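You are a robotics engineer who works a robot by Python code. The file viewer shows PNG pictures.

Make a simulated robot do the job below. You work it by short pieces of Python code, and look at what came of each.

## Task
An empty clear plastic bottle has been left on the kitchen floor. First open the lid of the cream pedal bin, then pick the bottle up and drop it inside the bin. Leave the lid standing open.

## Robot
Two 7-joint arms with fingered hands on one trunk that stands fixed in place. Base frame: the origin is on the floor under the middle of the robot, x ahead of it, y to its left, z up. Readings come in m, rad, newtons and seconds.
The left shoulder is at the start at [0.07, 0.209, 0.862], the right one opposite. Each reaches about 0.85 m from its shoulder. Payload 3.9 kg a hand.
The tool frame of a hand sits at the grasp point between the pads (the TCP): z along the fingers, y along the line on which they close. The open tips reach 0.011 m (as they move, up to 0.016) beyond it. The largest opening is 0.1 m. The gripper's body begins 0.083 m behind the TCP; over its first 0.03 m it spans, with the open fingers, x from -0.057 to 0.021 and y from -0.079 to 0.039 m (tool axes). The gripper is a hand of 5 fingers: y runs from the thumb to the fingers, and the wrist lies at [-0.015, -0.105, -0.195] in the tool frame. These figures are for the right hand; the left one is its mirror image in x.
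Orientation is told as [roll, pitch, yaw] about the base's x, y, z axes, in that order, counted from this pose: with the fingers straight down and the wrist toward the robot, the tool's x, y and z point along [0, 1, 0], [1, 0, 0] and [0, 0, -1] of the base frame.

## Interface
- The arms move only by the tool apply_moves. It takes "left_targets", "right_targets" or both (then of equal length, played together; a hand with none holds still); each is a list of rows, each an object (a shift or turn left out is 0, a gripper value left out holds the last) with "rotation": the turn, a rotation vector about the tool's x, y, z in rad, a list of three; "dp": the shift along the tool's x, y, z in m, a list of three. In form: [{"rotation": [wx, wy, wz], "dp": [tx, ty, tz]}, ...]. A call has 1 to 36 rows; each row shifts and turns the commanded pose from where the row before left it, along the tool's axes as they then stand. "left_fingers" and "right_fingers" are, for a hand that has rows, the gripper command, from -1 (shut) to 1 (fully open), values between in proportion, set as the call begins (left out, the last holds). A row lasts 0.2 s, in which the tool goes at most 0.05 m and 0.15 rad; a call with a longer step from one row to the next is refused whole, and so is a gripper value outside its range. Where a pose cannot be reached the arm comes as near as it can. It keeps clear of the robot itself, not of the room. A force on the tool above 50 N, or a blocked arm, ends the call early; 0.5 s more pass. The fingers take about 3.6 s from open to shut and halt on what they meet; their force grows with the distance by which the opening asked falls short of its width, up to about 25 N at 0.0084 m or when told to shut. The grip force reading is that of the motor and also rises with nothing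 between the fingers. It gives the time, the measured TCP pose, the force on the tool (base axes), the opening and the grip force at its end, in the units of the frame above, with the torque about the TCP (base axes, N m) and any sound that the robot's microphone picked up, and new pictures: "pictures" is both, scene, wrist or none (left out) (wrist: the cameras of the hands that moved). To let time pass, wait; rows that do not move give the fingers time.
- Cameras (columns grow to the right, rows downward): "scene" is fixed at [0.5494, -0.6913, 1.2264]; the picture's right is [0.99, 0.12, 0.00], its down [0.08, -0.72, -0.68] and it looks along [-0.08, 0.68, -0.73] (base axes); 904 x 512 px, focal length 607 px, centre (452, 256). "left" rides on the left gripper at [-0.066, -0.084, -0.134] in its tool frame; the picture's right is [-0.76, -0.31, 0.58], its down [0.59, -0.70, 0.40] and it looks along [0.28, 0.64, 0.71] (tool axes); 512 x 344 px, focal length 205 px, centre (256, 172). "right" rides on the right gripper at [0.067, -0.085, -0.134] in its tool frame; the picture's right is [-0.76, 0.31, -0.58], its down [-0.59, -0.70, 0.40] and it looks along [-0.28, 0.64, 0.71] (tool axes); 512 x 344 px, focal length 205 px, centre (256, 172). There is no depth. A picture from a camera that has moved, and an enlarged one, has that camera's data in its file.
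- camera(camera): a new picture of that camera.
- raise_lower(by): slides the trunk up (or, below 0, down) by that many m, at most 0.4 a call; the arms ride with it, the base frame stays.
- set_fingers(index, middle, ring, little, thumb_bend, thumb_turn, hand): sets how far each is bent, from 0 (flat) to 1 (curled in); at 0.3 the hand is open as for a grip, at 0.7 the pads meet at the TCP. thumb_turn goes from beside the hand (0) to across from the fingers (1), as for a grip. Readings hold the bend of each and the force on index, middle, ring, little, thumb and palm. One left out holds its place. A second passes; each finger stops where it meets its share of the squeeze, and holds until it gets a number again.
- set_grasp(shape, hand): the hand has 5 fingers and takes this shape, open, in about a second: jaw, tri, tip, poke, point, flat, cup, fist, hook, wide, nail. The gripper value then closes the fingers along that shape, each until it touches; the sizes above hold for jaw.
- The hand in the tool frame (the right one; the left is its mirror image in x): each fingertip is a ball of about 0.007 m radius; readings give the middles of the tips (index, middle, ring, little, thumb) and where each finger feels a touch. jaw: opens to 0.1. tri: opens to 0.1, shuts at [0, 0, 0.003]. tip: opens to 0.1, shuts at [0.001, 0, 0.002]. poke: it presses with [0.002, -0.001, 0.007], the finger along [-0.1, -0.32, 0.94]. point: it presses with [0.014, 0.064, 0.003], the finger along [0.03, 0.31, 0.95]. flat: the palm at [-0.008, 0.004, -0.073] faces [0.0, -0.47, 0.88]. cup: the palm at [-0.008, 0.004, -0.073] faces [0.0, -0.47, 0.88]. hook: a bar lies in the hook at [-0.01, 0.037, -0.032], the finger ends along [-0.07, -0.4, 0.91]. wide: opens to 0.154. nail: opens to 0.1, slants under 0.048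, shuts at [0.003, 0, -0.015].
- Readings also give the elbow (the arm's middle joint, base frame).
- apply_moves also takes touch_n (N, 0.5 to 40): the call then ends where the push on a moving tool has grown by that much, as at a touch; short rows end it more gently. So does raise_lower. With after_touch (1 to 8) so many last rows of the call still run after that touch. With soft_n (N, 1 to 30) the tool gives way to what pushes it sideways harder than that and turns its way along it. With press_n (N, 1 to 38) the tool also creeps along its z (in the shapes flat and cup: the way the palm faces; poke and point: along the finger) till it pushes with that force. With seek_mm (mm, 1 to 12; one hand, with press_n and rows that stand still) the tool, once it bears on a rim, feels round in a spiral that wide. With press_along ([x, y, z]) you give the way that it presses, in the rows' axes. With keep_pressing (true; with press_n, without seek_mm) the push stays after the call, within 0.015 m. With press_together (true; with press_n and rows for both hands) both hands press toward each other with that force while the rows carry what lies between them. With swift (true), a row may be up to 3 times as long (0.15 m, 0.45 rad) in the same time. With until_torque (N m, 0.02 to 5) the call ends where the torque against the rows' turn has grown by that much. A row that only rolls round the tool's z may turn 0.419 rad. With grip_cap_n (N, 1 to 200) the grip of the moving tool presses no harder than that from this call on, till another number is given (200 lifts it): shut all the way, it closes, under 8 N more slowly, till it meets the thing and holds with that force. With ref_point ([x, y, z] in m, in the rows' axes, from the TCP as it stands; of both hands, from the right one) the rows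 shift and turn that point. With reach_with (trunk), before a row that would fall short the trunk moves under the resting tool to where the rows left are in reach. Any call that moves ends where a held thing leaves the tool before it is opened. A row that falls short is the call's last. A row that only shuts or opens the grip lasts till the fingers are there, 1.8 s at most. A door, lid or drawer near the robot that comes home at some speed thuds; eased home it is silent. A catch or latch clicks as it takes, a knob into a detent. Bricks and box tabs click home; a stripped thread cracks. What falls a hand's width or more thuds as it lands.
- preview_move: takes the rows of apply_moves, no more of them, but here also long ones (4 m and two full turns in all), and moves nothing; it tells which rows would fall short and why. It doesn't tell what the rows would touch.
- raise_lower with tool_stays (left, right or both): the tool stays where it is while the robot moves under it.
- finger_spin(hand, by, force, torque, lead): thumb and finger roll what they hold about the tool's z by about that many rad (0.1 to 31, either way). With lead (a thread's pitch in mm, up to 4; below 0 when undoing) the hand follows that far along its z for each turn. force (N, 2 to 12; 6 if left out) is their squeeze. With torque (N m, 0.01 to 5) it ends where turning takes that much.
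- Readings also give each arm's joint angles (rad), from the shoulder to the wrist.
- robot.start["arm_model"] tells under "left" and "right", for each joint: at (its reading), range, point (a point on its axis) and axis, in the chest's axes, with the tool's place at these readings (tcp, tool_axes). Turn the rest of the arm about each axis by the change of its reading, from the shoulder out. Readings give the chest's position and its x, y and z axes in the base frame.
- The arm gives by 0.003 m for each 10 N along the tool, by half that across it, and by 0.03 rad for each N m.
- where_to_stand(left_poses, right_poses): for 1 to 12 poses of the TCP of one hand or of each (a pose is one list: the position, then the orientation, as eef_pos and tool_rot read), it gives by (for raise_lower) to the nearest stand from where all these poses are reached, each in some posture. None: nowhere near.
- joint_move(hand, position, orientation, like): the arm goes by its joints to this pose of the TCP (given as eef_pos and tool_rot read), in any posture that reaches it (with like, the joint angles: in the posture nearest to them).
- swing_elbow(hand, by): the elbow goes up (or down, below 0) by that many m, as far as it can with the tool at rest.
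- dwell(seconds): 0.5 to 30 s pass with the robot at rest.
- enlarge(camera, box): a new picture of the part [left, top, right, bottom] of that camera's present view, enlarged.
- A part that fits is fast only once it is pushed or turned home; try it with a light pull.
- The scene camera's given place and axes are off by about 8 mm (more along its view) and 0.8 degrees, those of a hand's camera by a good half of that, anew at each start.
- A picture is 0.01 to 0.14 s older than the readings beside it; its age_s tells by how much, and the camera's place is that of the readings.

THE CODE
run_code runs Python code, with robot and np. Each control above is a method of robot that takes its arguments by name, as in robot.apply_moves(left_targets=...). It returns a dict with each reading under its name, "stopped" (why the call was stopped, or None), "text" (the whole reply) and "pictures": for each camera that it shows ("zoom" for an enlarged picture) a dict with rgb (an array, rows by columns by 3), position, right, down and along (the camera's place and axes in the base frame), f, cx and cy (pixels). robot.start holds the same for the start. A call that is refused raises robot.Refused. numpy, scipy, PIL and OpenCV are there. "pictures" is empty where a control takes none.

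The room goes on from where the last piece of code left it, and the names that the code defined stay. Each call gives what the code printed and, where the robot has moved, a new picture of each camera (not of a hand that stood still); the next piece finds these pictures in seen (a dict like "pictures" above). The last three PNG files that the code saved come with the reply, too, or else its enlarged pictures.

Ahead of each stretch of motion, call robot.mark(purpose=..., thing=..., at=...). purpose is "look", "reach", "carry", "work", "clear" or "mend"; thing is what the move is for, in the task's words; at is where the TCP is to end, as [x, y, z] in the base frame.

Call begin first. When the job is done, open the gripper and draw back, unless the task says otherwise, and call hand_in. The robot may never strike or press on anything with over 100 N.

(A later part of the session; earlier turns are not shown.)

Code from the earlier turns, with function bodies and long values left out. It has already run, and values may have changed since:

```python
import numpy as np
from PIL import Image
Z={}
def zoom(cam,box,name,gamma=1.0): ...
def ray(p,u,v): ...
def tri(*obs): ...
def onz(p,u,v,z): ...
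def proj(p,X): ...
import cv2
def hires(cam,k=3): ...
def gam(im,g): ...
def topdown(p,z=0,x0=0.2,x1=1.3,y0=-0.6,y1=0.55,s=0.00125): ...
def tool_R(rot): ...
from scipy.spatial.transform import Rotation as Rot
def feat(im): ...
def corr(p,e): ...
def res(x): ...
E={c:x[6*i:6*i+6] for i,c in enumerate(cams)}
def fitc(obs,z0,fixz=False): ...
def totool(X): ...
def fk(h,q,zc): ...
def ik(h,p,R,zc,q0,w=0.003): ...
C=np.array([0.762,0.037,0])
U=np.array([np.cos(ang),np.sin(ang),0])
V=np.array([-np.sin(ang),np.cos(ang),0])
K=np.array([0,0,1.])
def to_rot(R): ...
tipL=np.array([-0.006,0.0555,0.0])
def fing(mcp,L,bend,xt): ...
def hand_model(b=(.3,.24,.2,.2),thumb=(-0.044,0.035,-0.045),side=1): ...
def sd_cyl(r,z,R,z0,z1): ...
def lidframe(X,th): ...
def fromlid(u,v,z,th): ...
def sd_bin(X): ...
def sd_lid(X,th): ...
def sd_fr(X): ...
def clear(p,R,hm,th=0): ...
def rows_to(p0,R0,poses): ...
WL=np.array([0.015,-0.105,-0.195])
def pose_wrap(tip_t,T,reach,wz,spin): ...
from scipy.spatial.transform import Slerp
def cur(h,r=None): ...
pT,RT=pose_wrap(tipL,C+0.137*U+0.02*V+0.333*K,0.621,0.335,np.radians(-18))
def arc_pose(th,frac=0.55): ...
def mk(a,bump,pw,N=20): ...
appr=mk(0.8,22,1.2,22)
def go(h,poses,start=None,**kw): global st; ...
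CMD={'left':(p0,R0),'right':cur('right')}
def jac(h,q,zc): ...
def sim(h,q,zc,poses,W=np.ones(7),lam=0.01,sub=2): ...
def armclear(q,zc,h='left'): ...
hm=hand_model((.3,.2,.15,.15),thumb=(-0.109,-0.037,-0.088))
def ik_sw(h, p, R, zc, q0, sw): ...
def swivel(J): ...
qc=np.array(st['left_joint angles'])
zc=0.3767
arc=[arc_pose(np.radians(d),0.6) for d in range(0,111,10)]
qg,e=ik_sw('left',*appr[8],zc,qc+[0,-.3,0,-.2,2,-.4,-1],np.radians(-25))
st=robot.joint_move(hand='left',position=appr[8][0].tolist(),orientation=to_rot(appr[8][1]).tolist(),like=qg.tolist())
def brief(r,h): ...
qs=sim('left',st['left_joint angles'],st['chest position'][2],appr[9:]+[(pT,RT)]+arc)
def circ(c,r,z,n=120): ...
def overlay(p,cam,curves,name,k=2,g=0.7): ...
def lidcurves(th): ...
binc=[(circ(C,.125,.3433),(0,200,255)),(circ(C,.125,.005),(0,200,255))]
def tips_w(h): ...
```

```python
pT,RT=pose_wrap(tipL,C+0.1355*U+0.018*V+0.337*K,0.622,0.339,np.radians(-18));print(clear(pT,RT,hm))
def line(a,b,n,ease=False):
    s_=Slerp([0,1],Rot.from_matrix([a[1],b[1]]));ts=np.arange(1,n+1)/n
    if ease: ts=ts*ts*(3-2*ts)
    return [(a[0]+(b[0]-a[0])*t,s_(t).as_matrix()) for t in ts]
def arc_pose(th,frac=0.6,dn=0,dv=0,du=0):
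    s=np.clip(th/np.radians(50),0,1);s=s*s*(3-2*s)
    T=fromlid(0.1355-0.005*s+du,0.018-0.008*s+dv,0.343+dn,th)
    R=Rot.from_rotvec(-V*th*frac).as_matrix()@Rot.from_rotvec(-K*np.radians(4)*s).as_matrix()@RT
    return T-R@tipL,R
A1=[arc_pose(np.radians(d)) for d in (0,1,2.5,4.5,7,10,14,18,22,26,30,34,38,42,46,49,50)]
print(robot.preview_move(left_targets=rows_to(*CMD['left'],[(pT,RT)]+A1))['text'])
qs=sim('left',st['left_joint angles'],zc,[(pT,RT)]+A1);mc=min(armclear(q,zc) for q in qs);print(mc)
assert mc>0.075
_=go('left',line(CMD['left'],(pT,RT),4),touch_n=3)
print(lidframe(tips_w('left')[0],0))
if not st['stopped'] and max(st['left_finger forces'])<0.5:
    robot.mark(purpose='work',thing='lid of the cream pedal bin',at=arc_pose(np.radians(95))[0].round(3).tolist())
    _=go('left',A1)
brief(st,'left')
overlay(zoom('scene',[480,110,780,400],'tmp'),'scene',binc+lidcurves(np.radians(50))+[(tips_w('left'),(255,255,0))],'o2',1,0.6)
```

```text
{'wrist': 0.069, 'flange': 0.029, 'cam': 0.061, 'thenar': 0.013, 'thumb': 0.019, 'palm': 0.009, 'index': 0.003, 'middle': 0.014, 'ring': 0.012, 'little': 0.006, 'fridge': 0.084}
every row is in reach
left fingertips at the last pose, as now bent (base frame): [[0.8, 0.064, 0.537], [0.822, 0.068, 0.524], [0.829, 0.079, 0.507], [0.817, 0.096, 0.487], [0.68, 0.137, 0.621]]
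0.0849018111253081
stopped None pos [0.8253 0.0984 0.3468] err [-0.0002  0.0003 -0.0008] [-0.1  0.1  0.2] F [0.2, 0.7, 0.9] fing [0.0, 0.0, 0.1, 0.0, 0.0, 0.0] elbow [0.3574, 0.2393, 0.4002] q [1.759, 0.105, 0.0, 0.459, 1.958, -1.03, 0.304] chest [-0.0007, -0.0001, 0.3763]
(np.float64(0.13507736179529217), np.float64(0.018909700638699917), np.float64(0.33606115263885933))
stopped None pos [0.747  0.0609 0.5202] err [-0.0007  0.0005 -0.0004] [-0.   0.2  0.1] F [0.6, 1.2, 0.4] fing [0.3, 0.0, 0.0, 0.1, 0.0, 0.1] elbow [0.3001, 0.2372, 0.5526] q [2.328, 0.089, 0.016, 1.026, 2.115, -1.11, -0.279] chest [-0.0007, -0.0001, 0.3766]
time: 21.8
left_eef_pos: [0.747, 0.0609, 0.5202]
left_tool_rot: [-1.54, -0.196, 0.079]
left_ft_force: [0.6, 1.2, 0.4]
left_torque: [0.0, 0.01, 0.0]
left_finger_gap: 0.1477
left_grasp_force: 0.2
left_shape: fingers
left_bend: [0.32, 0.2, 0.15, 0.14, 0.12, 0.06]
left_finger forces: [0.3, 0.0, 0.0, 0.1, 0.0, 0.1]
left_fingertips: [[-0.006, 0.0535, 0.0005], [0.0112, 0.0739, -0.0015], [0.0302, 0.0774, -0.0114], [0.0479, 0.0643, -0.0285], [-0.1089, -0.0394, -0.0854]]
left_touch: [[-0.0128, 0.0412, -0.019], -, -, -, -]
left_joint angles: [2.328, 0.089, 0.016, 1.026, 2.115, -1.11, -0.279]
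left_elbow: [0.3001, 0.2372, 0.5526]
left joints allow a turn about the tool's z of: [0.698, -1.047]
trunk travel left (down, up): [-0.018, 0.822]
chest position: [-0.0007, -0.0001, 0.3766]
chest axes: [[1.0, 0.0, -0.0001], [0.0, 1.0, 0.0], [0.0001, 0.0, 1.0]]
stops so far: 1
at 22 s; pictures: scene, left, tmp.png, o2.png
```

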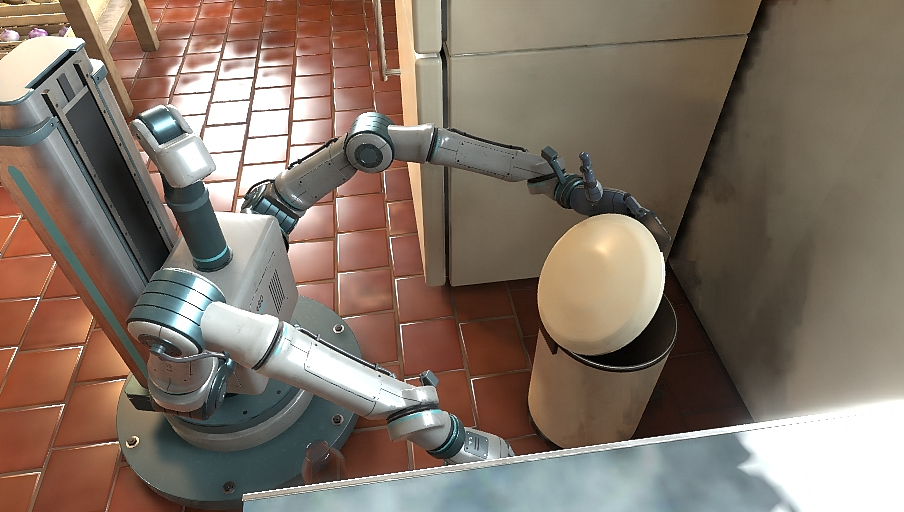

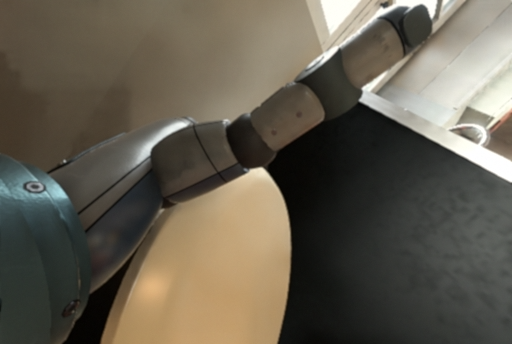

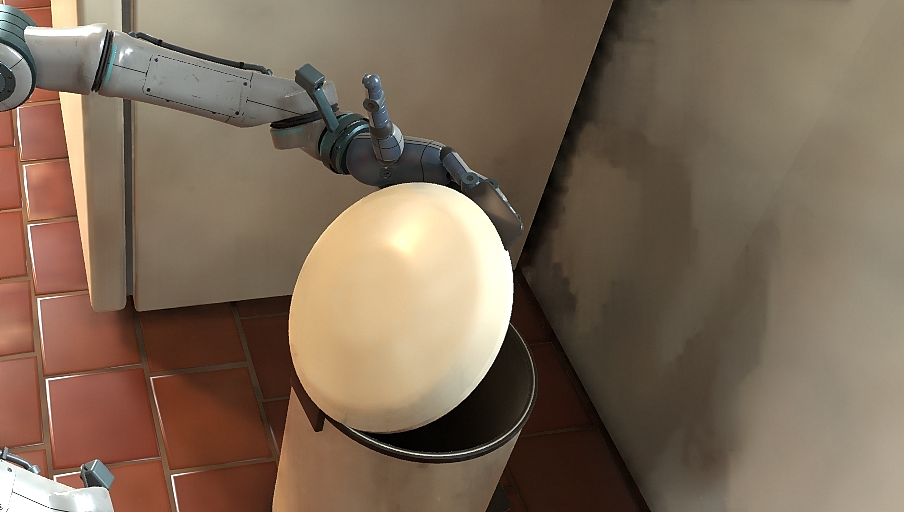

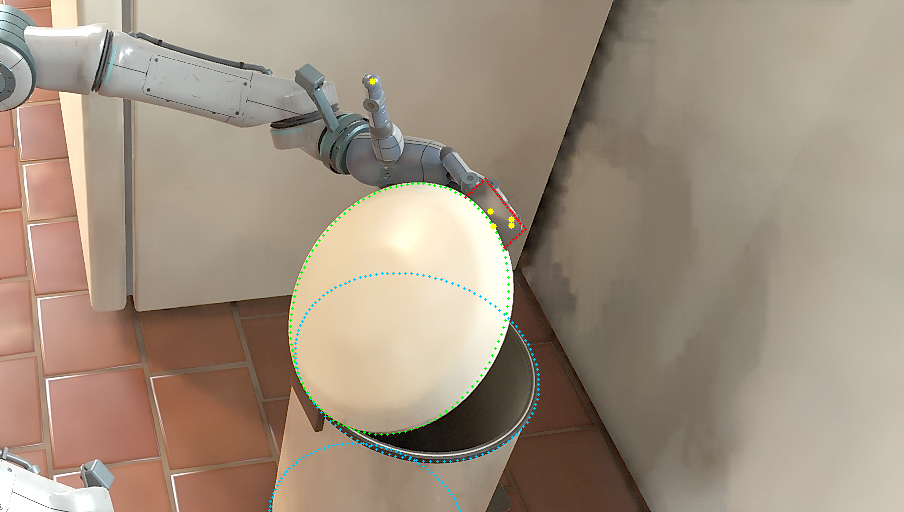

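```python
A2=[arc_pose(np.radians(d)) for d in (52,56,60,64,68,72,75,77,78)]
A3=[arc_pose(np.radians(d)) for d in range(80,93,2)]
qs=sim('left',st['left_joint angles'],zc,A2+A3);print(min(armclear(q,zc) for q in qs),qs[-1])
_=go('left',A2)
if not st['stopped'] and max(st['left_finger forces'])<1.0:
    _=go('left',A3,touch_n=1.5)
brief(st,'left')
overlay(zoom('scene',[440,110,740,400],'tmp'),'scene',binc+lidcurves(np.radians(92))+[(tips_w('left'),(255,255,0))],'o2',1,0.6)
```

```text
0.08937241894216438 [ 2.8275  0.0578  0.0871  1.7098  2.4142 -1.2176 -0.9717]
stopped None pos [0.6558 0.0207 0.5636] err [ 0.0005 -0.0004  0.0007] [-0.1 -0.2 -0.1] F [-0.1, -0.3, -0.1] fing [0.1, 0.0, 0.1, 0.0, 0.0, 0.0] elbow [0.2257, 0.2273, 0.6206] q [2.679, 0.077, 0.065, 1.489, 2.302, -1.161, -0.75] chest [-0.0002, 0.0014, 0.3773]
stopped None pos [ 0.6023 -0.0006  0.5624] err [-0.0017  0.     -0.0015] [-0.3 -0.1  0.1] F [0.3, -0.2, -0.3] fing [0.0, 0.0, 0.0, 0.0, 0.0, 0.1] elbow [0.1856, 0.2235, 0.6416] q [2.829, 0.063, 0.091, 1.717, 2.419, -1.216, -0.979] chest [0.0003, 0.0001, 0.3767]
time: 27.1
left_eef_pos: [0.6023, -0.0006, 0.5624]
left_tool_rot: [-1.379, -0.613, 0.015]
left_ft_force: [0.3, -0.2, -0.3]
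left_torque: [-0.03, 0.01, -0.03]
left_finger_gap: 0.1487
left_grasp_force: 0.2
left_shape: fingers
left_bend: [0.3, 0.2, 0.15, 0.14, 0.12, 0.06]
left_finger forces: [0.0, 0.0, 0.0, 0.0, 0.0, 0.1]
left_fingertips: [[-0.0062, 0.0563, 0.0002], [0.0112, 0.0739, -0.0015], [0.0302, 0.0774, -0.0114], [0.0479, 0.0643, -0.0285], [-0.1089, -0.0394, -0.0854]]
left_joint angles: [2.829, 0.063, 0.091, 1.717, 2.419, -1.216, -0.979]
left_elbow: [0.1856, 0.2235, 0.6416]
left joints allow a turn about the tool's z of: [1.92, -0.524]
trunk travel left (down, up): [-0.018, 0.822]
chest position: [0.0003, 0.0001, 0.3767]
chest axes: [[1.0, 0.0, -0.0001], [0.0, 1.0, 0.0], [0.0001, 0.0, 1.0]]
stops so far: 1
at 27 s; pictures: scene, left, tmp.png, o2.png
```

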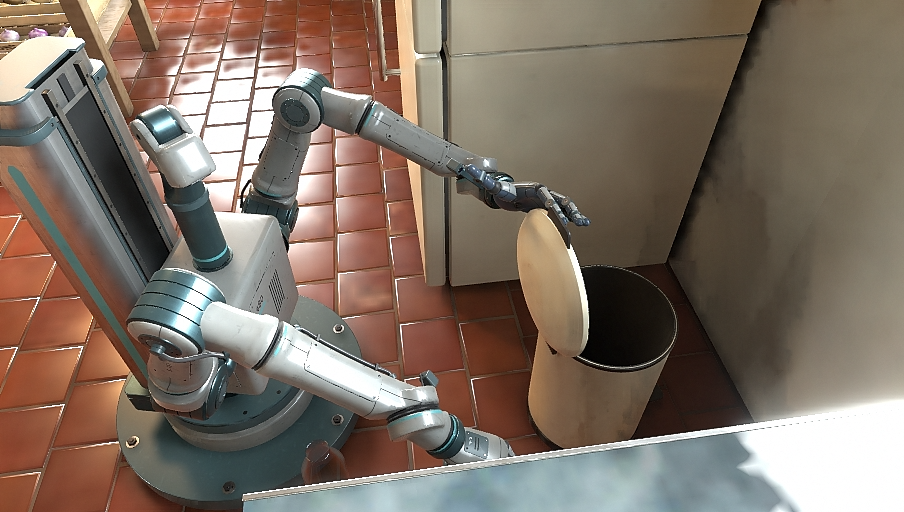

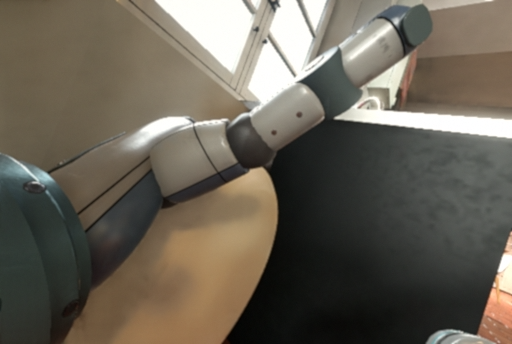

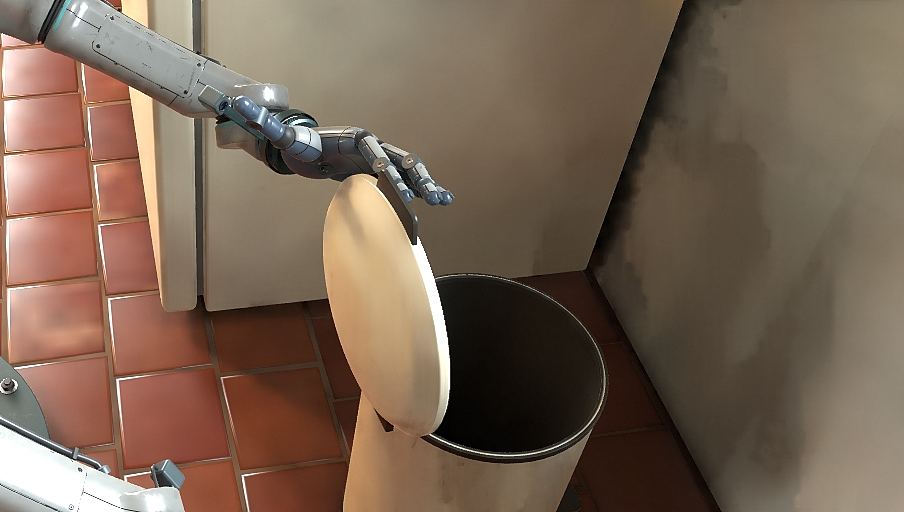

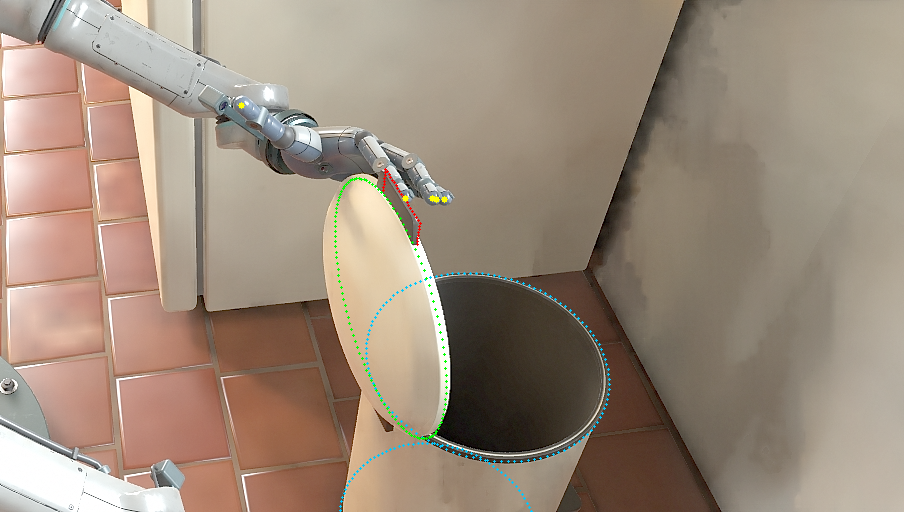

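```python
overlay(zoom('scene',[500,170,640,290],'tmp'),'scene',lidcurves(np.radians(92))+[(tips_w('left'),(255,255,0))],'o2',1,0.7)
```

```text
at 27 s; pictures: tmp.png, o2.png
```

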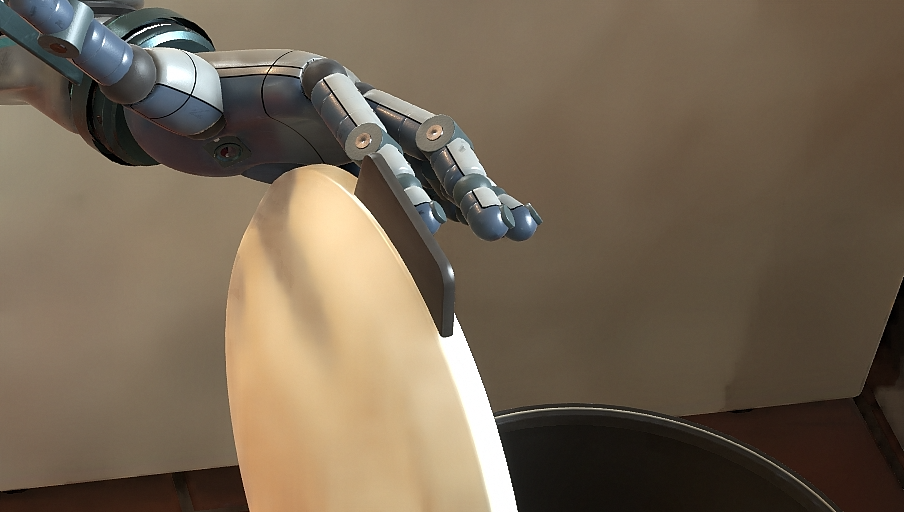

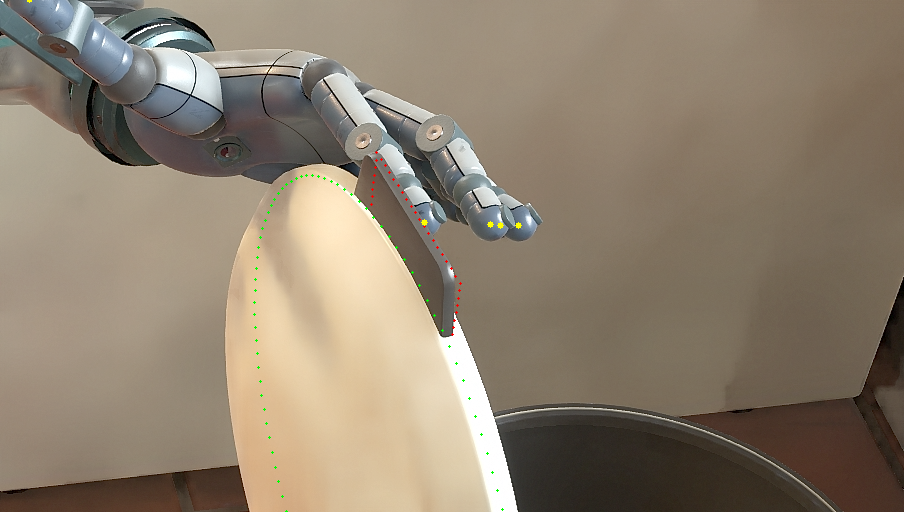

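```python
A4=[arc_pose(np.radians(d)) for d in np.arange(93.5,100.1,1.3)]
qs=sim('left',st['left_joint angles'],zc,A4);print(min(armclear(q,zc) for q in qs),qs[-1])
_=go('left',A4,touch_n=1.2)
brief(st,'left')
overlay(zoom('scene',[440,150,740,450],'tmp'),'scene',binc+lidcurves(np.radians(100))+[(tips_w('left'),(255,255,0))],'o2',1,0.6)
```

```text
0.1219823426373165 [ 2.898   0.0516  0.1083  1.8287  2.4791 -1.2585 -1.1006]
stopped stopped in row 4 (left hand): the force on the tool changed by as much as was asked; the commanded pose now lies on the row's line, as far along as the tool got pos [ 0.5933 -0.0053  0.5613] err [0.0185 0.0077 0.0032] [-1.3  2.8  0.1] F [3.2, 0.8, 0.9] fing [3.9, 0.0, 0.0, 0.0, 0.0, 0.1] elbow [0.1777, 0.225, 0.6461] q [2.857, 0.061, 0.099, 1.759, 2.438, -1.223, -1.033] chest [0.0004, 0.0001, 0.3768]
time: 28.5
left_eef_pos: [0.5933, -0.0053, 0.5613]
left_tool_rot: [-1.361, -0.641, 0.005]
left_ft_force: [3.2, 0.8, 0.9]
left_torque: [-0.04, 0.13, -0.04]
left_finger_gap: 0.1475
left_grasp_force: 1.8
left_shape: fingers
left_bend: [0.31, 0.2, 0.15, 0.14, 0.12, 0.06]
left_finger forces: [3.9, 0.0, 0.0, 0.0, 0.0, 0.1]
left_fingertips: [[-0.0062, 0.0543, 0.0], [0.0112, 0.0739, -0.0015], [0.0302, 0.0774, -0.0114], [0.0479, 0.0643, -0.0285], [-0.1089, -0.0394, -0.0854]]
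left_touch: [[-0.0123, 0.0419, -0.0176], -, -, -, -]
left_joint angles: [2.857, 0.061, 0.099, 1.759, 2.438, -1.223, -1.033]
left_elbow: [0.1777, 0.225, 0.6461]
left joints allow a turn about the tool's z of: [2.094, -0.698]
trunk travel left (down, up): [-0.018, 0.822]
chest position: [0.0004, 0.0001, 0.3768]
chest axes: [[1.0, 0.0, -0.0003], [0.0, 1.0, -0.0001], [0.0003, 0.0001, 1.0]]
stops so far: 1
stopped in row 4 (left hand): the force on the tool changed by as much as was asked; the commanded pose now lies on the row's line, as far along as the tool got
at 29 s; pictures: scene, left, tmp.png, o2.png
```

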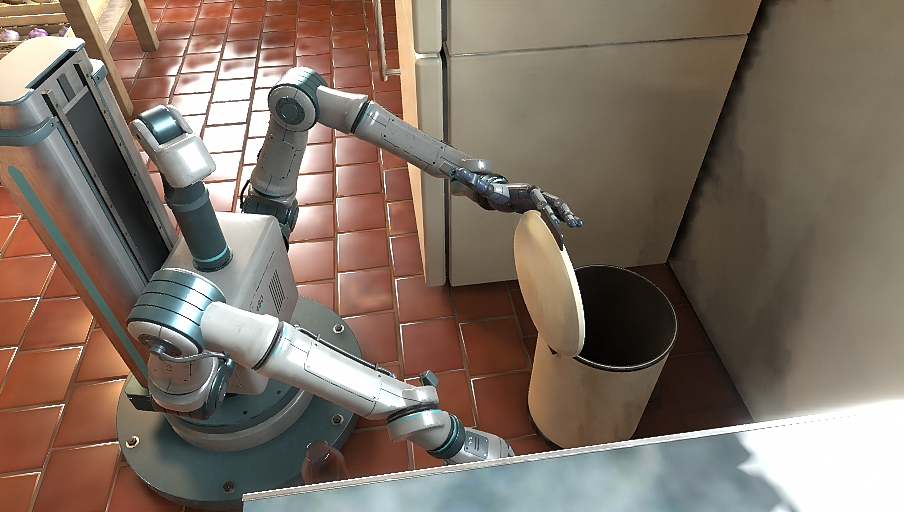

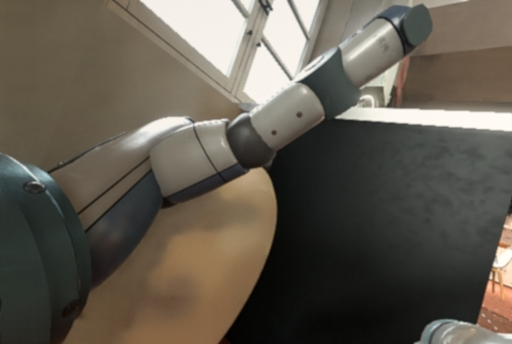

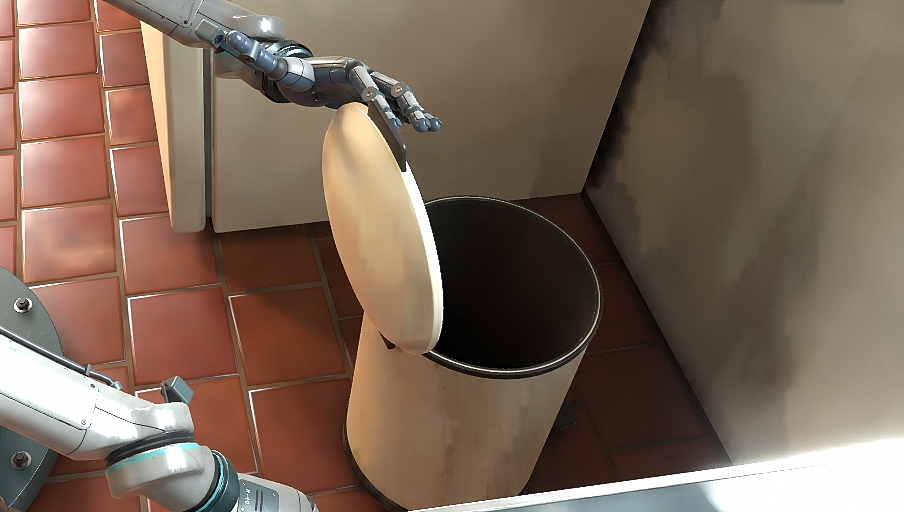

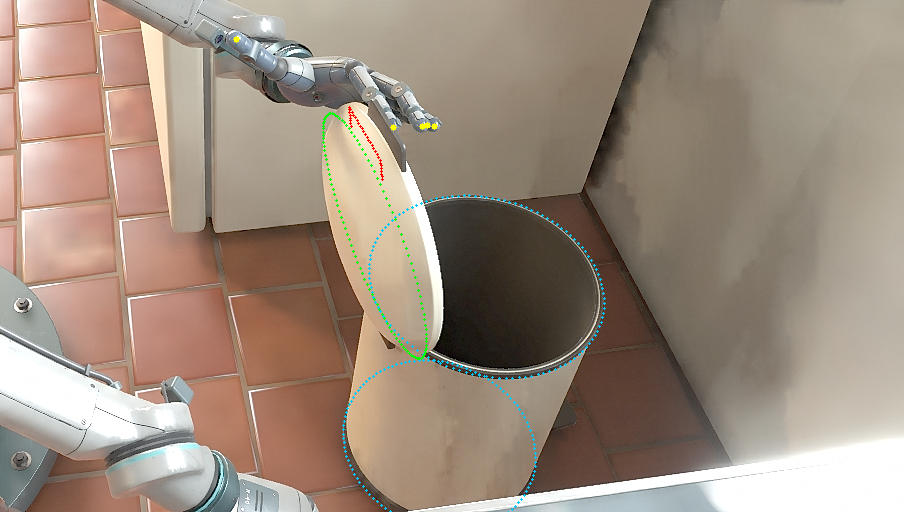

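```python
p0,R0=cur('left');w0=p0+R0@WL
ret=[]
for t in (0.06,0.2,0.4,0.62,0.82,0.95,1):
    R=Rot.from_rotvec(K*np.radians(34)*t).as_matrix()@R0;w=w0+np.array([-0.03,0.01,0.03])*t*t;ret.append((w-R@WL,R))
qs=sim('left',st['left_joint angles'],zc,ret);mc=min(armclear(q,zc) for q in qs);print(mc,qs[-1])
cl=[min(clear(*x,hm,np.radians(94)).values()) for x in ret];print(cl)
print(robot.preview_move(left_targets=rows_to(p0,R0,ret))['text'])
assert mc>0.08 and min(cl)>0.003
robot.mark(purpose='clear',thing='lid of the cream pedal bin',at=ret[-1][0].round(3).tolist())
_=go('left',ret)
overlay(zoom('scene',[440,150,740,450],'tmp'),'scene',binc+lidcurves(np.radians(94)),'o2',1,0.6)
zoom('scene',[280,425,370,495],'s_bot',0.8)
```

```text
0.12443657461677575 [ 2.9671 -0.1141 -0.0427  1.8361  2.8623 -0.8758 -1.411 ]
[0.001, 0.017, 0.029, 0.042, 0.059, 0.072, 0.077]
every row is in reach
left fingertips at the last pose, as now bent (base frame): [[0.687, 0.115, 0.632], [0.706, 0.133, 0.63], [0.709, 0.152, 0.619], [0.695, 0.168, 0.6], [0.531, 0.084, 0.667]]
Traceback (most recent call last):
  File "code32", line 9, in <module>
    assert mc>0.08 and min(cl)>0.003
           ^^^^^^^^^^^^^^^^^^^^^^^^^
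AssertionError
at 29 s; pictures: scene
```

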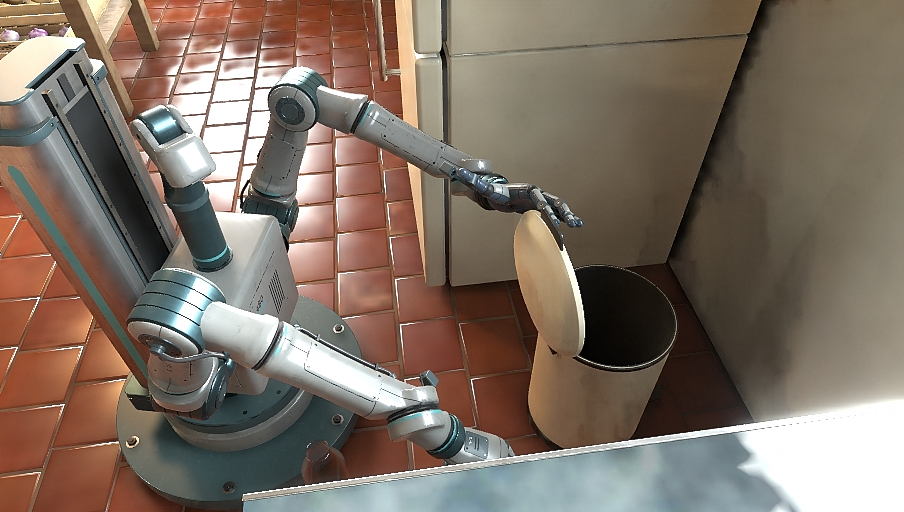

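```python
ret=[]
for t in (0.07,0.22,0.45,0.7,0.9,1):
    R=Rot.from_rotvec(K*np.radians(28)*t).as_matrix()@R0;w=w0+np.array([0.0,0.012,0.015])*t;ret.append((w-R@WL,R))
qs=sim('left',st['left_joint angles'],zc,ret);mc=min(armclear(q,zc) for q in qs);print(mc,qs[-1])
cl=[min(clear(*x,hm,np.radians(94)).values()) for x in ret];print(cl)
assert mc>0.08 and min(cl[1:])>0.01
robot.mark(purpose='clear',thing='lid of the cream pedal bin',at=ret[-1][0].round(3).tolist())
_=go('left',ret)
overlay(zoom('scene',[440,150,740,450],'tmp'),'scene',binc+lidcurves(np.radians(94)),'o2',1,0.6)
zoom('scene',[280,425,370,495],'s_bot',0.8)
```

```text
0.12379568288956584 [ 2.8767 -0.0885 -0.0394  1.7354  2.8069 -0.9483 -1.3162]
[0.002, 0.018, 0.031, 0.04, 0.051, 0.056]
stopped None pos [0.6731 0.076  0.5791] err [ 0.0008 -0.0006  0.0028] [ 0.5 -0.8 -0.4] F [-0.1, 0.8, -1.4] fing [0.0, 0.0, 0.0, 0.0, 0.0, 0.0] elbow [0.176, 0.1865, 0.6455] q [2.875, -0.084, -0.038, 1.728, 2.801, -0.955, -1.323] chest [0.0003, 0.0001, 0.3765]
at 30 s; pictures: scene, left, tmp.png, o2.png, s_bot.png
```

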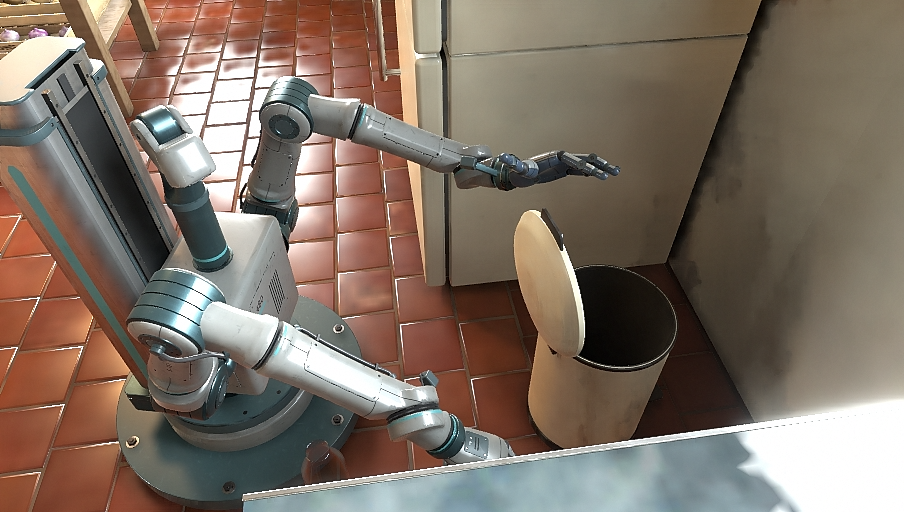

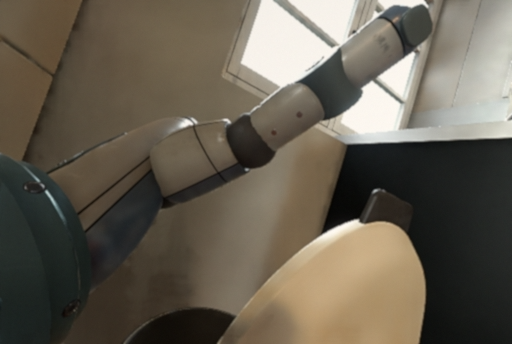

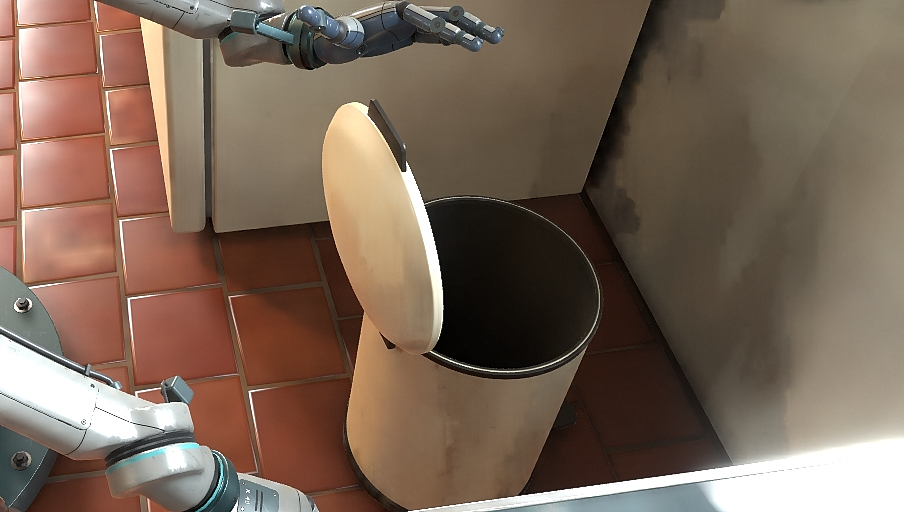

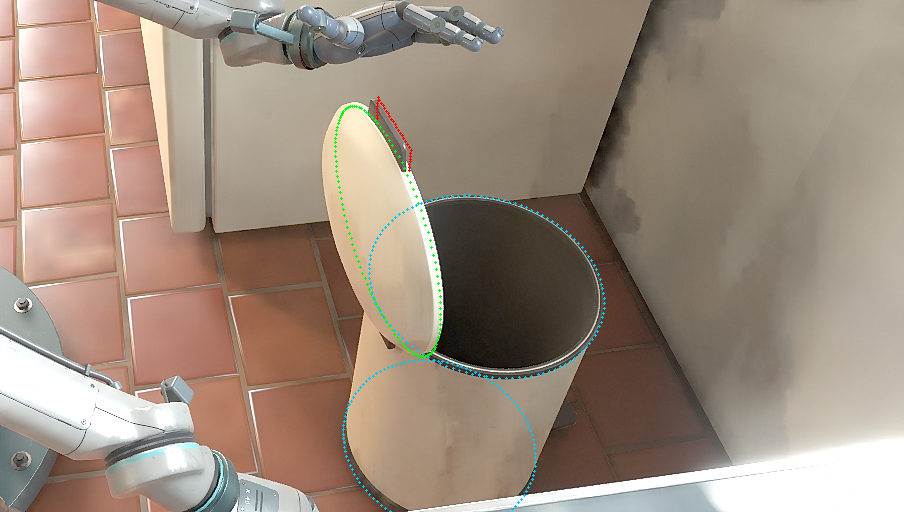

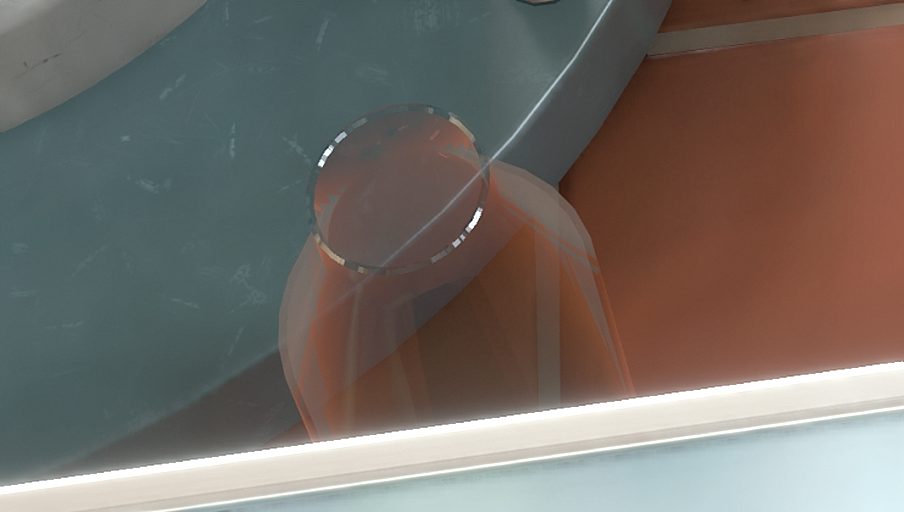

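```python
WR=np.array([-0.015,-0.105,-0.195])
hmR=hand_model((.3,.3,.3,.3),thumb=(0,-0.058,0.003),side=-1)
ca=np.radians(14.6);CV=np.array([-np.sin(ca),np.cos(ca),0]);CU=np.array([np.cos(ca),np.sin(ca),0])
def sd_counter(X):
    d=X-[.39,-.545,0];a=-d@CU;b=d@CV;return np.minimum(np.maximum(a,b),0)+np.hypot(np.maximum(a,0),np.maximum(b,0))
def armpts(h,q,zc):
    J=fk(h,q,zc)[2];return np.array([a*(1-t)+b*t for a,b in ((J[1],J[3]),(J[3],J[4]),(J[4],J[5])) for t in np.linspace(0,1,15)])
qr=np.array(st['right_joint angles']);pr0,Rr0=cur('right')
for up in (0.4,0.5):
  for yaw,pitch in ((0,0),(25,0),(50,0),(25,10)):
    z_=zc+up;s0=(pr0+[0,0,up],Rr0);Rg=tool_R(np.radians([0,pitch,yaw]))
    pre=(np.array([0.29,-0.245,0.40]),Rg);g=(np.array([0.266,-0.236,0.235]),Rg)
    Rd=tool_R(np.radians([0,-8,23]))
    way=[s0,pre,g,(np.array([0.33,-0.25,0.36]),Rg),(np.array([0.74,-0.2,0.63]),Rd),(C-0.02*U+0.63*K,Rd),(C-0.02*U+0.57*K,Rd)]
    q=qr;print(up,yaw,pitch)
    for a_,b_ in zip(way[:-1],way[1:]):
        qs=sim('right',q,z_,line(a_,b_,10));q=qs[-1];e,_,J=fk('right',q,z_)
        print('  ',q.round(2),'err',np.linalg.norm(e-b_[0]).round(3),'elbow',J[3].round(2),'counter',min(sd_counter(armpts('right',x,z_)).min() for x in qs).round(2))
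```

```text
0.4 0 0
   [ 2.17  0.24 -0.24  2.51 -0.65  1.33 -0.49] err 0.064 elbow [ 0.32 -0.29  0.91] counter 0.26
   [ 1.45  0.28 -0.01  2.12 -0.66  1.55 -0.59] err 0.0 elbow [ 0.34 -0.29  0.71] counter 0.26
   [ 2.04  0.29 -0.16  2.43 -0.58  1.23 -0.48] err 0.0 elbow [ 0.33 -0.3   0.88] counter 0.25
   [ 2.15  0.46  0.53  1.14 -0.35 -0.54 -0.2 ] err 0.0 elbow [ 0.31 -0.32  0.9 ] counter 0.21
   [ 2.1  -0.1   0.44  0.93 -0.28 -0.5   0.22] err 0.0 elbow [ 0.33 -0.17  0.9 ] counter 0.23
   [ 2.01 -0.13  0.39  0.93 -0.32 -0.38  0.2 ] err 0.0 elbow [ 0.34 -0.16  0.87] counter 0.38
0.4 25 0
   [ 2.39  0.66 -0.43  2.51 -0.96  0.88 -0.81] err 0.021 elbow [ 0.24 -0.4   0.92] counter 0.21
   [ 1.49  0.82  0.12  2.07 -1.01  1.06 -1.  ] err 0.0 elbow [ 0.27 -0.42  0.73] counter 0.18
   [ 2.22  0.76 -0.24  2.36 -0.86  0.78 -0.84] err 0.0 elbow [ 0.25 -0.41  0.88] counter 0.17
   [ 2.17  0.44  0.48  1.14 -0.26 -0.52 -0.26] err 0.0 elbow [ 0.31 -0.32  0.91] counter 0.2
   [ 2.11 -0.13  0.39  0.93 -0.18 -0.49  0.16] err 0.0 elbow [ 0.33 -0.16  0.9 ] counter 0.23
   [ 2.01 -0.15  0.35  0.93 -0.22 -0.37  0.14] err 0.0 elbow [ 0.34 -0.16  0.87] counter 0.39
0.4 50 0
   [ 2.81  1.05 -0.66  2.44 -1.18  0.17 -0.86] err 0.0 elbow [ 0.13 -0.47  0.89] counter 0.23
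   [ 1.44  1.19  0.37  1.99 -1.23  0.41 -1.1 ] err 0.0 elbow [ 0.18 -0.47  0.73] counter 0.22
   [ 2.49  1.19 -0.32  2.24 -0.89  0.09 -1.11] err 0.0 elbow [ 0.15 -0.48  0.84] counter 0.21
   [ 2.19  0.4   0.41  1.14 -0.12 -0.51 -0.35] err 0.0 elbow [ 0.31 -0.31  0.91] counter 0.17
   [ 2.13 -0.17  0.32  0.93 -0.04 -0.49  0.08] err 0.0 elbow [ 0.32 -0.15  0.9 ] counter 0.23
   [ 2.03 -0.18  0.29  0.93 -0.07 -0.37  0.04] err 0.0 elbow [ 0.34 -0.15  0.87] counter 0.4
0.4 25 10
   [ 2.37  0.43 -0.31  2.51 -0.75  0.71 -0.63] err 0.015 elbow [ 0.27 -0.34  0.94] counter 0.24
   [ 1.61  0.49 -0.01  2.09 -0.75  0.99 -0.8 ] err 0.0 elbow [ 0.32 -0.35  0.76] counter 0.21
   [ 2.21  0.47 -0.19  2.34 -0.69  0.65 -0.62] err 0.0 elbow [ 0.29 -0.35  0.9 ] counter 0.21
   [ 2.16  0.45  0.51  1.14 -0.31 -0.53 -0.23] err 0.0 elbow [ 0.31 -0.32  0.9 ] counter 0.21
   [ 2.11 -0.12  0.41  0.93 -0.24 -0.5   0.19] err 0.0 elbow [ 0.33 -0.16  0.9 ] counter 0.23
   [ 2.01 -0.14  0.37  0.93 -0.27 -0.38  0.17] err 0.0 elbow [ 0.34 -0.16  0.87] counter 0.39
0.5 0 0
   [ 1.72  0.22 -0.12  2.32 -0.65  1.48 -0.49] err 0.0 elbow [ 0.35 -0.27  0.89] counter 0.26
   [ 1.14  0.2   0.04  1.7  -0.58  1.42 -0.47] err 0.0 elbow [ 0.31 -0.27  0.73] counter 0.27
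   [ 1.65  0.25 -0.07  2.11 -0.58  1.31 -0.45] err 0.0 elbow [ 0.35 -0.28  0.87] counter 0.26
   [ 1.92  0.51  0.66  1.12 -0.6  -0.38 -0.18] err 0.0 elbow [ 0.32 -0.33  0.94] counter 0.2
   [ 1.91 -0.11  0.44  0.9  -0.52 -0.34  0.3 ] err 0.0 elbow [ 0.35 -0.16  0.95] counter 0.22
   [ 1.76 -0.14  0.4   0.81 -0.55 -0.27  0.28] err 0.0 elbow [ 0.35 -0.16  0.9 ] counter 0.38
0.5 25 0
   [ 1.84  0.63 -0.15  2.25 -1.    1.1  -0.82] err 0.0 elbow [ 0.3  -0.38  0.91] counter 0.19
   [ 1.14  0.53  0.19  1.66 -1.01  1.15 -0.75] err 0.0 elbow [ 0.29 -0.35  0.75] counter 0.19
   [ 1.71  0.62 -0.02  2.05 -0.96  0.98 -0.73] err 0.0 elbow [ 0.31 -0.38  0.88] counter 0.19
   [ 1.92  0.51  0.65  1.12 -0.58 -0.38 -0.19] err 0.0 elbow [ 0.32 -0.33  0.94] counter 0.19
   [ 1.91 -0.11  0.43  0.9  -0.49 -0.33  0.28] err 0.0 elbow [ 0.35 -0.16  0.95] counter 0.22
   [ 1.76 -0.14  0.39  0.81 -0.52 -0.27  0.26] err 0.0 elbow [ 0.35 -0.16  0.9 ] counter 0.38
0.5 50 0
   [ 2.    1.04 -0.11  2.16 -1.27  0.45 -0.89] err 0.0 elbow [ 0.21 -0.46  0.91] counter 0.19
   [ 1.11  0.77  0.39  1.58 -1.42  0.72 -0.77] err 0.0 elbow [ 0.25 -0.4   0.76] counter 0.18
   [ 1.73  1.    0.16  1.95 -1.37  0.4  -0.71] err 0.0 elbow [ 0.23 -0.45  0.87] counter 0.18
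   [ 1.9   0.53  0.7   1.12 -0.66 -0.4  -0.14] err 0.0 elbow [ 0.32 -0.34  0.94] counter 0.16
   [ 1.9  -0.09  0.47  0.9  -0.6  -0.35  0.35] err 0.0 elbow [ 0.35 -0.17  0.94] counter 0.22
   [ 1.75 -0.12  0.44  0.81 -0.63 -0.28  0.33] err 0.0 elbow [ 0.35 -0.16  0.9 ] counter 0.37
0.5 25 10
   [ 1.9   0.41 -0.14  2.26 -0.77  0.92 -0.67] err 0.0 elbow [ 0.33 -0.33  0.93] counter 0.22
   [ 1.25  0.37  0.09  1.7  -0.76  0.97 -0.65] err 0.0 elbow [ 0.32 -0.31  0.76] counter 0.22
   [ 1.78  0.43 -0.06  2.05 -0.74  0.79 -0.59] err 0.0 elbow [ 0.33 -0.33  0.9 ] counter 0.22
   [ 1.93  0.5   0.63  1.12 -0.54 -0.37 -0.22] err 0.0 elbow [ 0.32 -0.33  0.95] counter 0.2
   [ 1.92 -0.12  0.41  0.9  -0.44 -0.33  0.25] err 0.0 elbow [ 0.35 -0.16  0.95] counter 0.22
   [ 1.77 -0.15  0.37  0.81 -0.47 -0.26  0.23] err 0.0 elbow [ 0.35 -0.15  0.9 ] counter 0.38
at 30 s; pictures: none, as the robot has not moved
```

```python
robot.mark(purpose='reach',thing='empty clear plastic bottle',at=[0.266,-0.236,0.24])
st=robot.raise_lower(by=0.4)
if not st['stopped']: st=robot.raise_lower(by=0.1)
print(st['stopped'],st['chest position'],st['right_eef_pos'])
assert not st['stopped']
zc=st['chest position'][2]
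CMD={h:cur(h) for h in ('left','right')}
Rg=tool_R(np.radians([0,0,15]))
pre=(np.array([0.30,-0.245,0.42]),Rg)
def bez(ps,Ra,Rb,n,ease=0.6):
    s_=Slerp([0,1],Rot.from_matrix([Ra,Rb]));out=[]
    for t in np.arange(1,n+1)/n:
        t=min(1,(1-ease)*t+ease*t*t*(3-2*t));Q=[np.array(x,float) for x in ps]
        while len(Q)>1: Q=[a*(1-t)+b*t for a,b in zip(Q[:-1],Q[1:])]
        out.append((Q[0],s_(t).as_matrix()))
    return out
path=bez([CMD['right'][0],[0.37,-0.25,0.54],pre[0]],CMD['right'][1],Rg,15)
t_=robot.preview_move(right_targets=rows_to(*CMD['right'],path))['text'];print(t_)
assert t_.startswith('every')
_=go('right',path,pictures='both')
V1=st['pictures']['right']
```

```text
None [0.0001, 0.0002, 0.8762] [0.5538, -0.2541, 0.7638]
every row is in reach
right fingertips at the last pose, as now bent (base frame): [[0.351, -0.225, 0.421], [0.358, -0.24, 0.417], [0.362, -0.257, 0.421], [0.362, -0.272, 0.442], [0.244, -0.259, 0.418]]
stopped None pos [ 0.2999 -0.2454  0.4215] err [-0.0001 -0.0004  0.0015] [ 0.1 -0.2  0.1] F [0.2, 0.1, 0.4] fing [0.0, 0.0, 0.1, 0.0, 0.0, 0.0] elbow [0.3256, -0.3338, 0.9274] q [1.878, 0.445, -0.173, 2.339, -0.866, 1.262, -0.693] chest [-0.0001, 0.0002, 0.8763]
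at 40 s; pictures: scene, right, left
```

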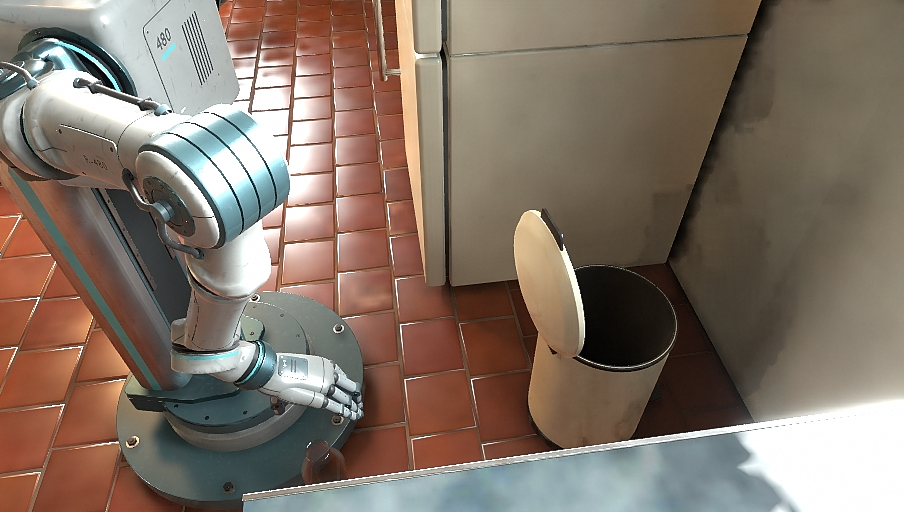

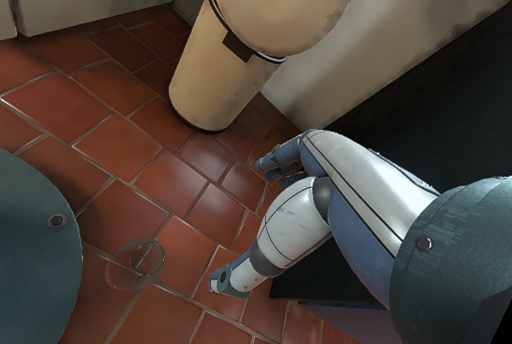

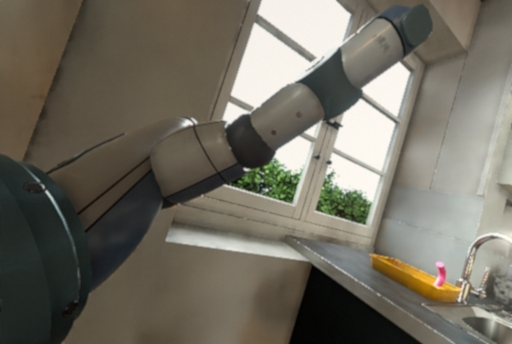

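```python
zoom('right',[85,228,190,300],'r_bot',0.7)
im=Z['r_bot']['rgb'];Image.fromarray(gam(im,0.7)).resize((1024,688),Image.BICUBIC).save('r_bot.png')
zoom('scene',[280,425,370,495],'s_bot',0.8)
print(tri((corr(Z['s_bot'],E['scene']),399,189),(corr(V1,E['right']),148,259)))
print(tri((corr(Z['s_base'],E['scene']),667,309),(corr(V1,E['right']),57,221)),0.244*np.cos(1.7925-2*np.pi/3),0.244*np.sin(1.7925-2*np.pi/3))
```

```text
(array([ 0.2582, -0.2246,  0.224 ]), [0.00034652279977835854, 0.00034652279977839])
(array([ 0.2315, -0.0701,  0.0481]), [0.00023007781379382906, 0.00023007781379371856]) 0.23296503482918093 -0.07254855303201098
at 40 s; pictures: r_bot.png, s_bot.png
```

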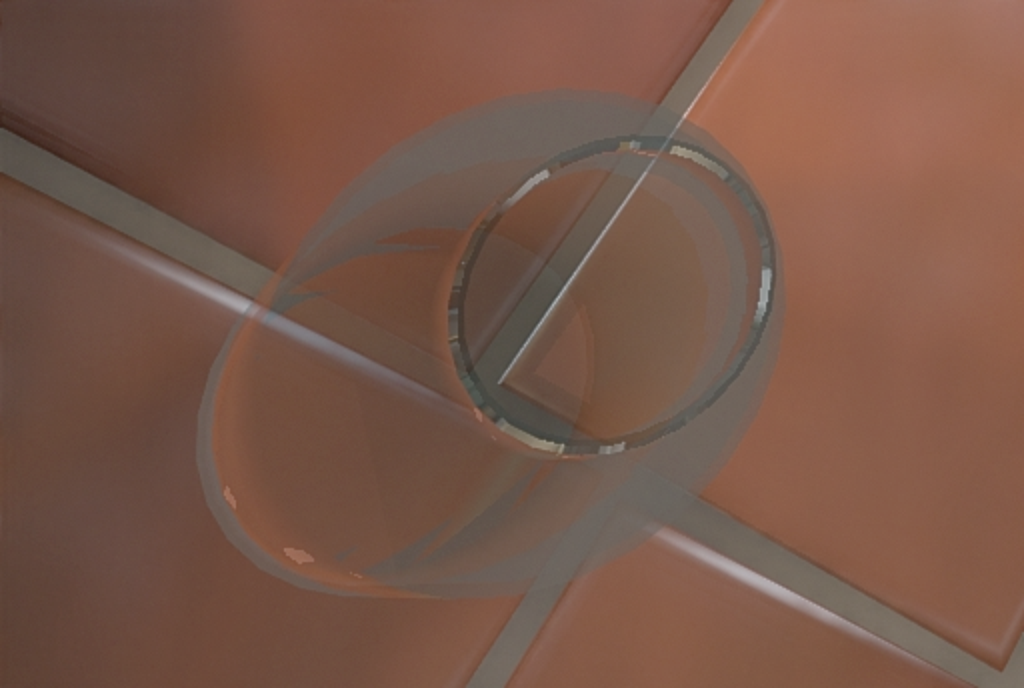

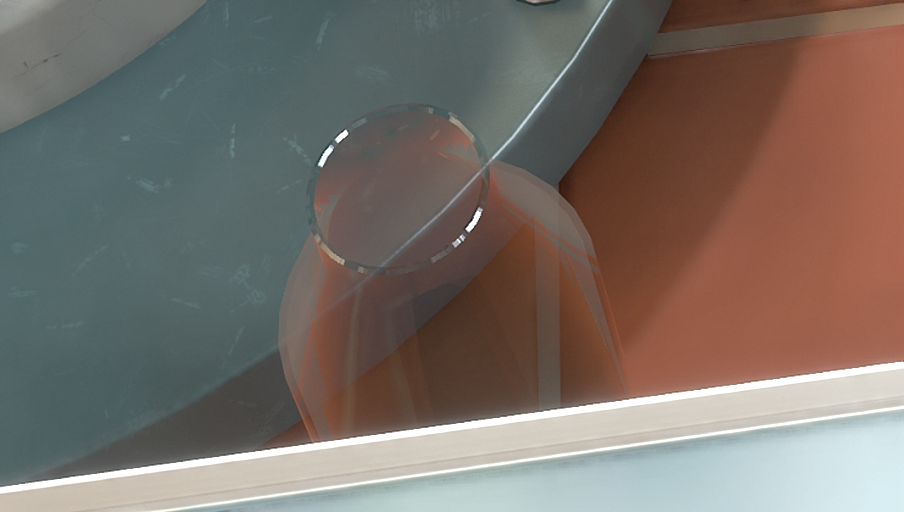

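```python
pb=corr(Z['s_bot'],E['scene']);prb=corr(Z['r_bot'],E['right'])
obs=[(pb,307,200),(pb,412,103),(pb,491,178),(pb,385,275),(pb,335,133),(pb,465,243),(prb,448/2,320/2),(prb,645/2,135/2),(prb,776/2,270/2),(prb,580/2,456/2),(prb,510/2,190/2),(prb,715/2,402/2)]
fb,e=fitc(obs,.224);print(fb,e)
B=np.array([fb[0],fb[1],0])
cv=[(circ(B,fb[3],fb[2]),(0,255,0)),(circ(B,0.021,fb[2]-0.02,60),(255,255,0)),(circ(B,0.038,fb[2]-0.06),(0,255,255)),(circ(B,0.038,0.003),(0,100,255))]
overlay(Z['r_bot'],'right',cv,'o1');overlay(Z['s_bot'],'scene',cv,'o2',1)
```

```text
[-221.2275 -198.7       0.6222  297.3657] 0.011670054766341309
at 40 s; pictures: o1.png, o2.png
```

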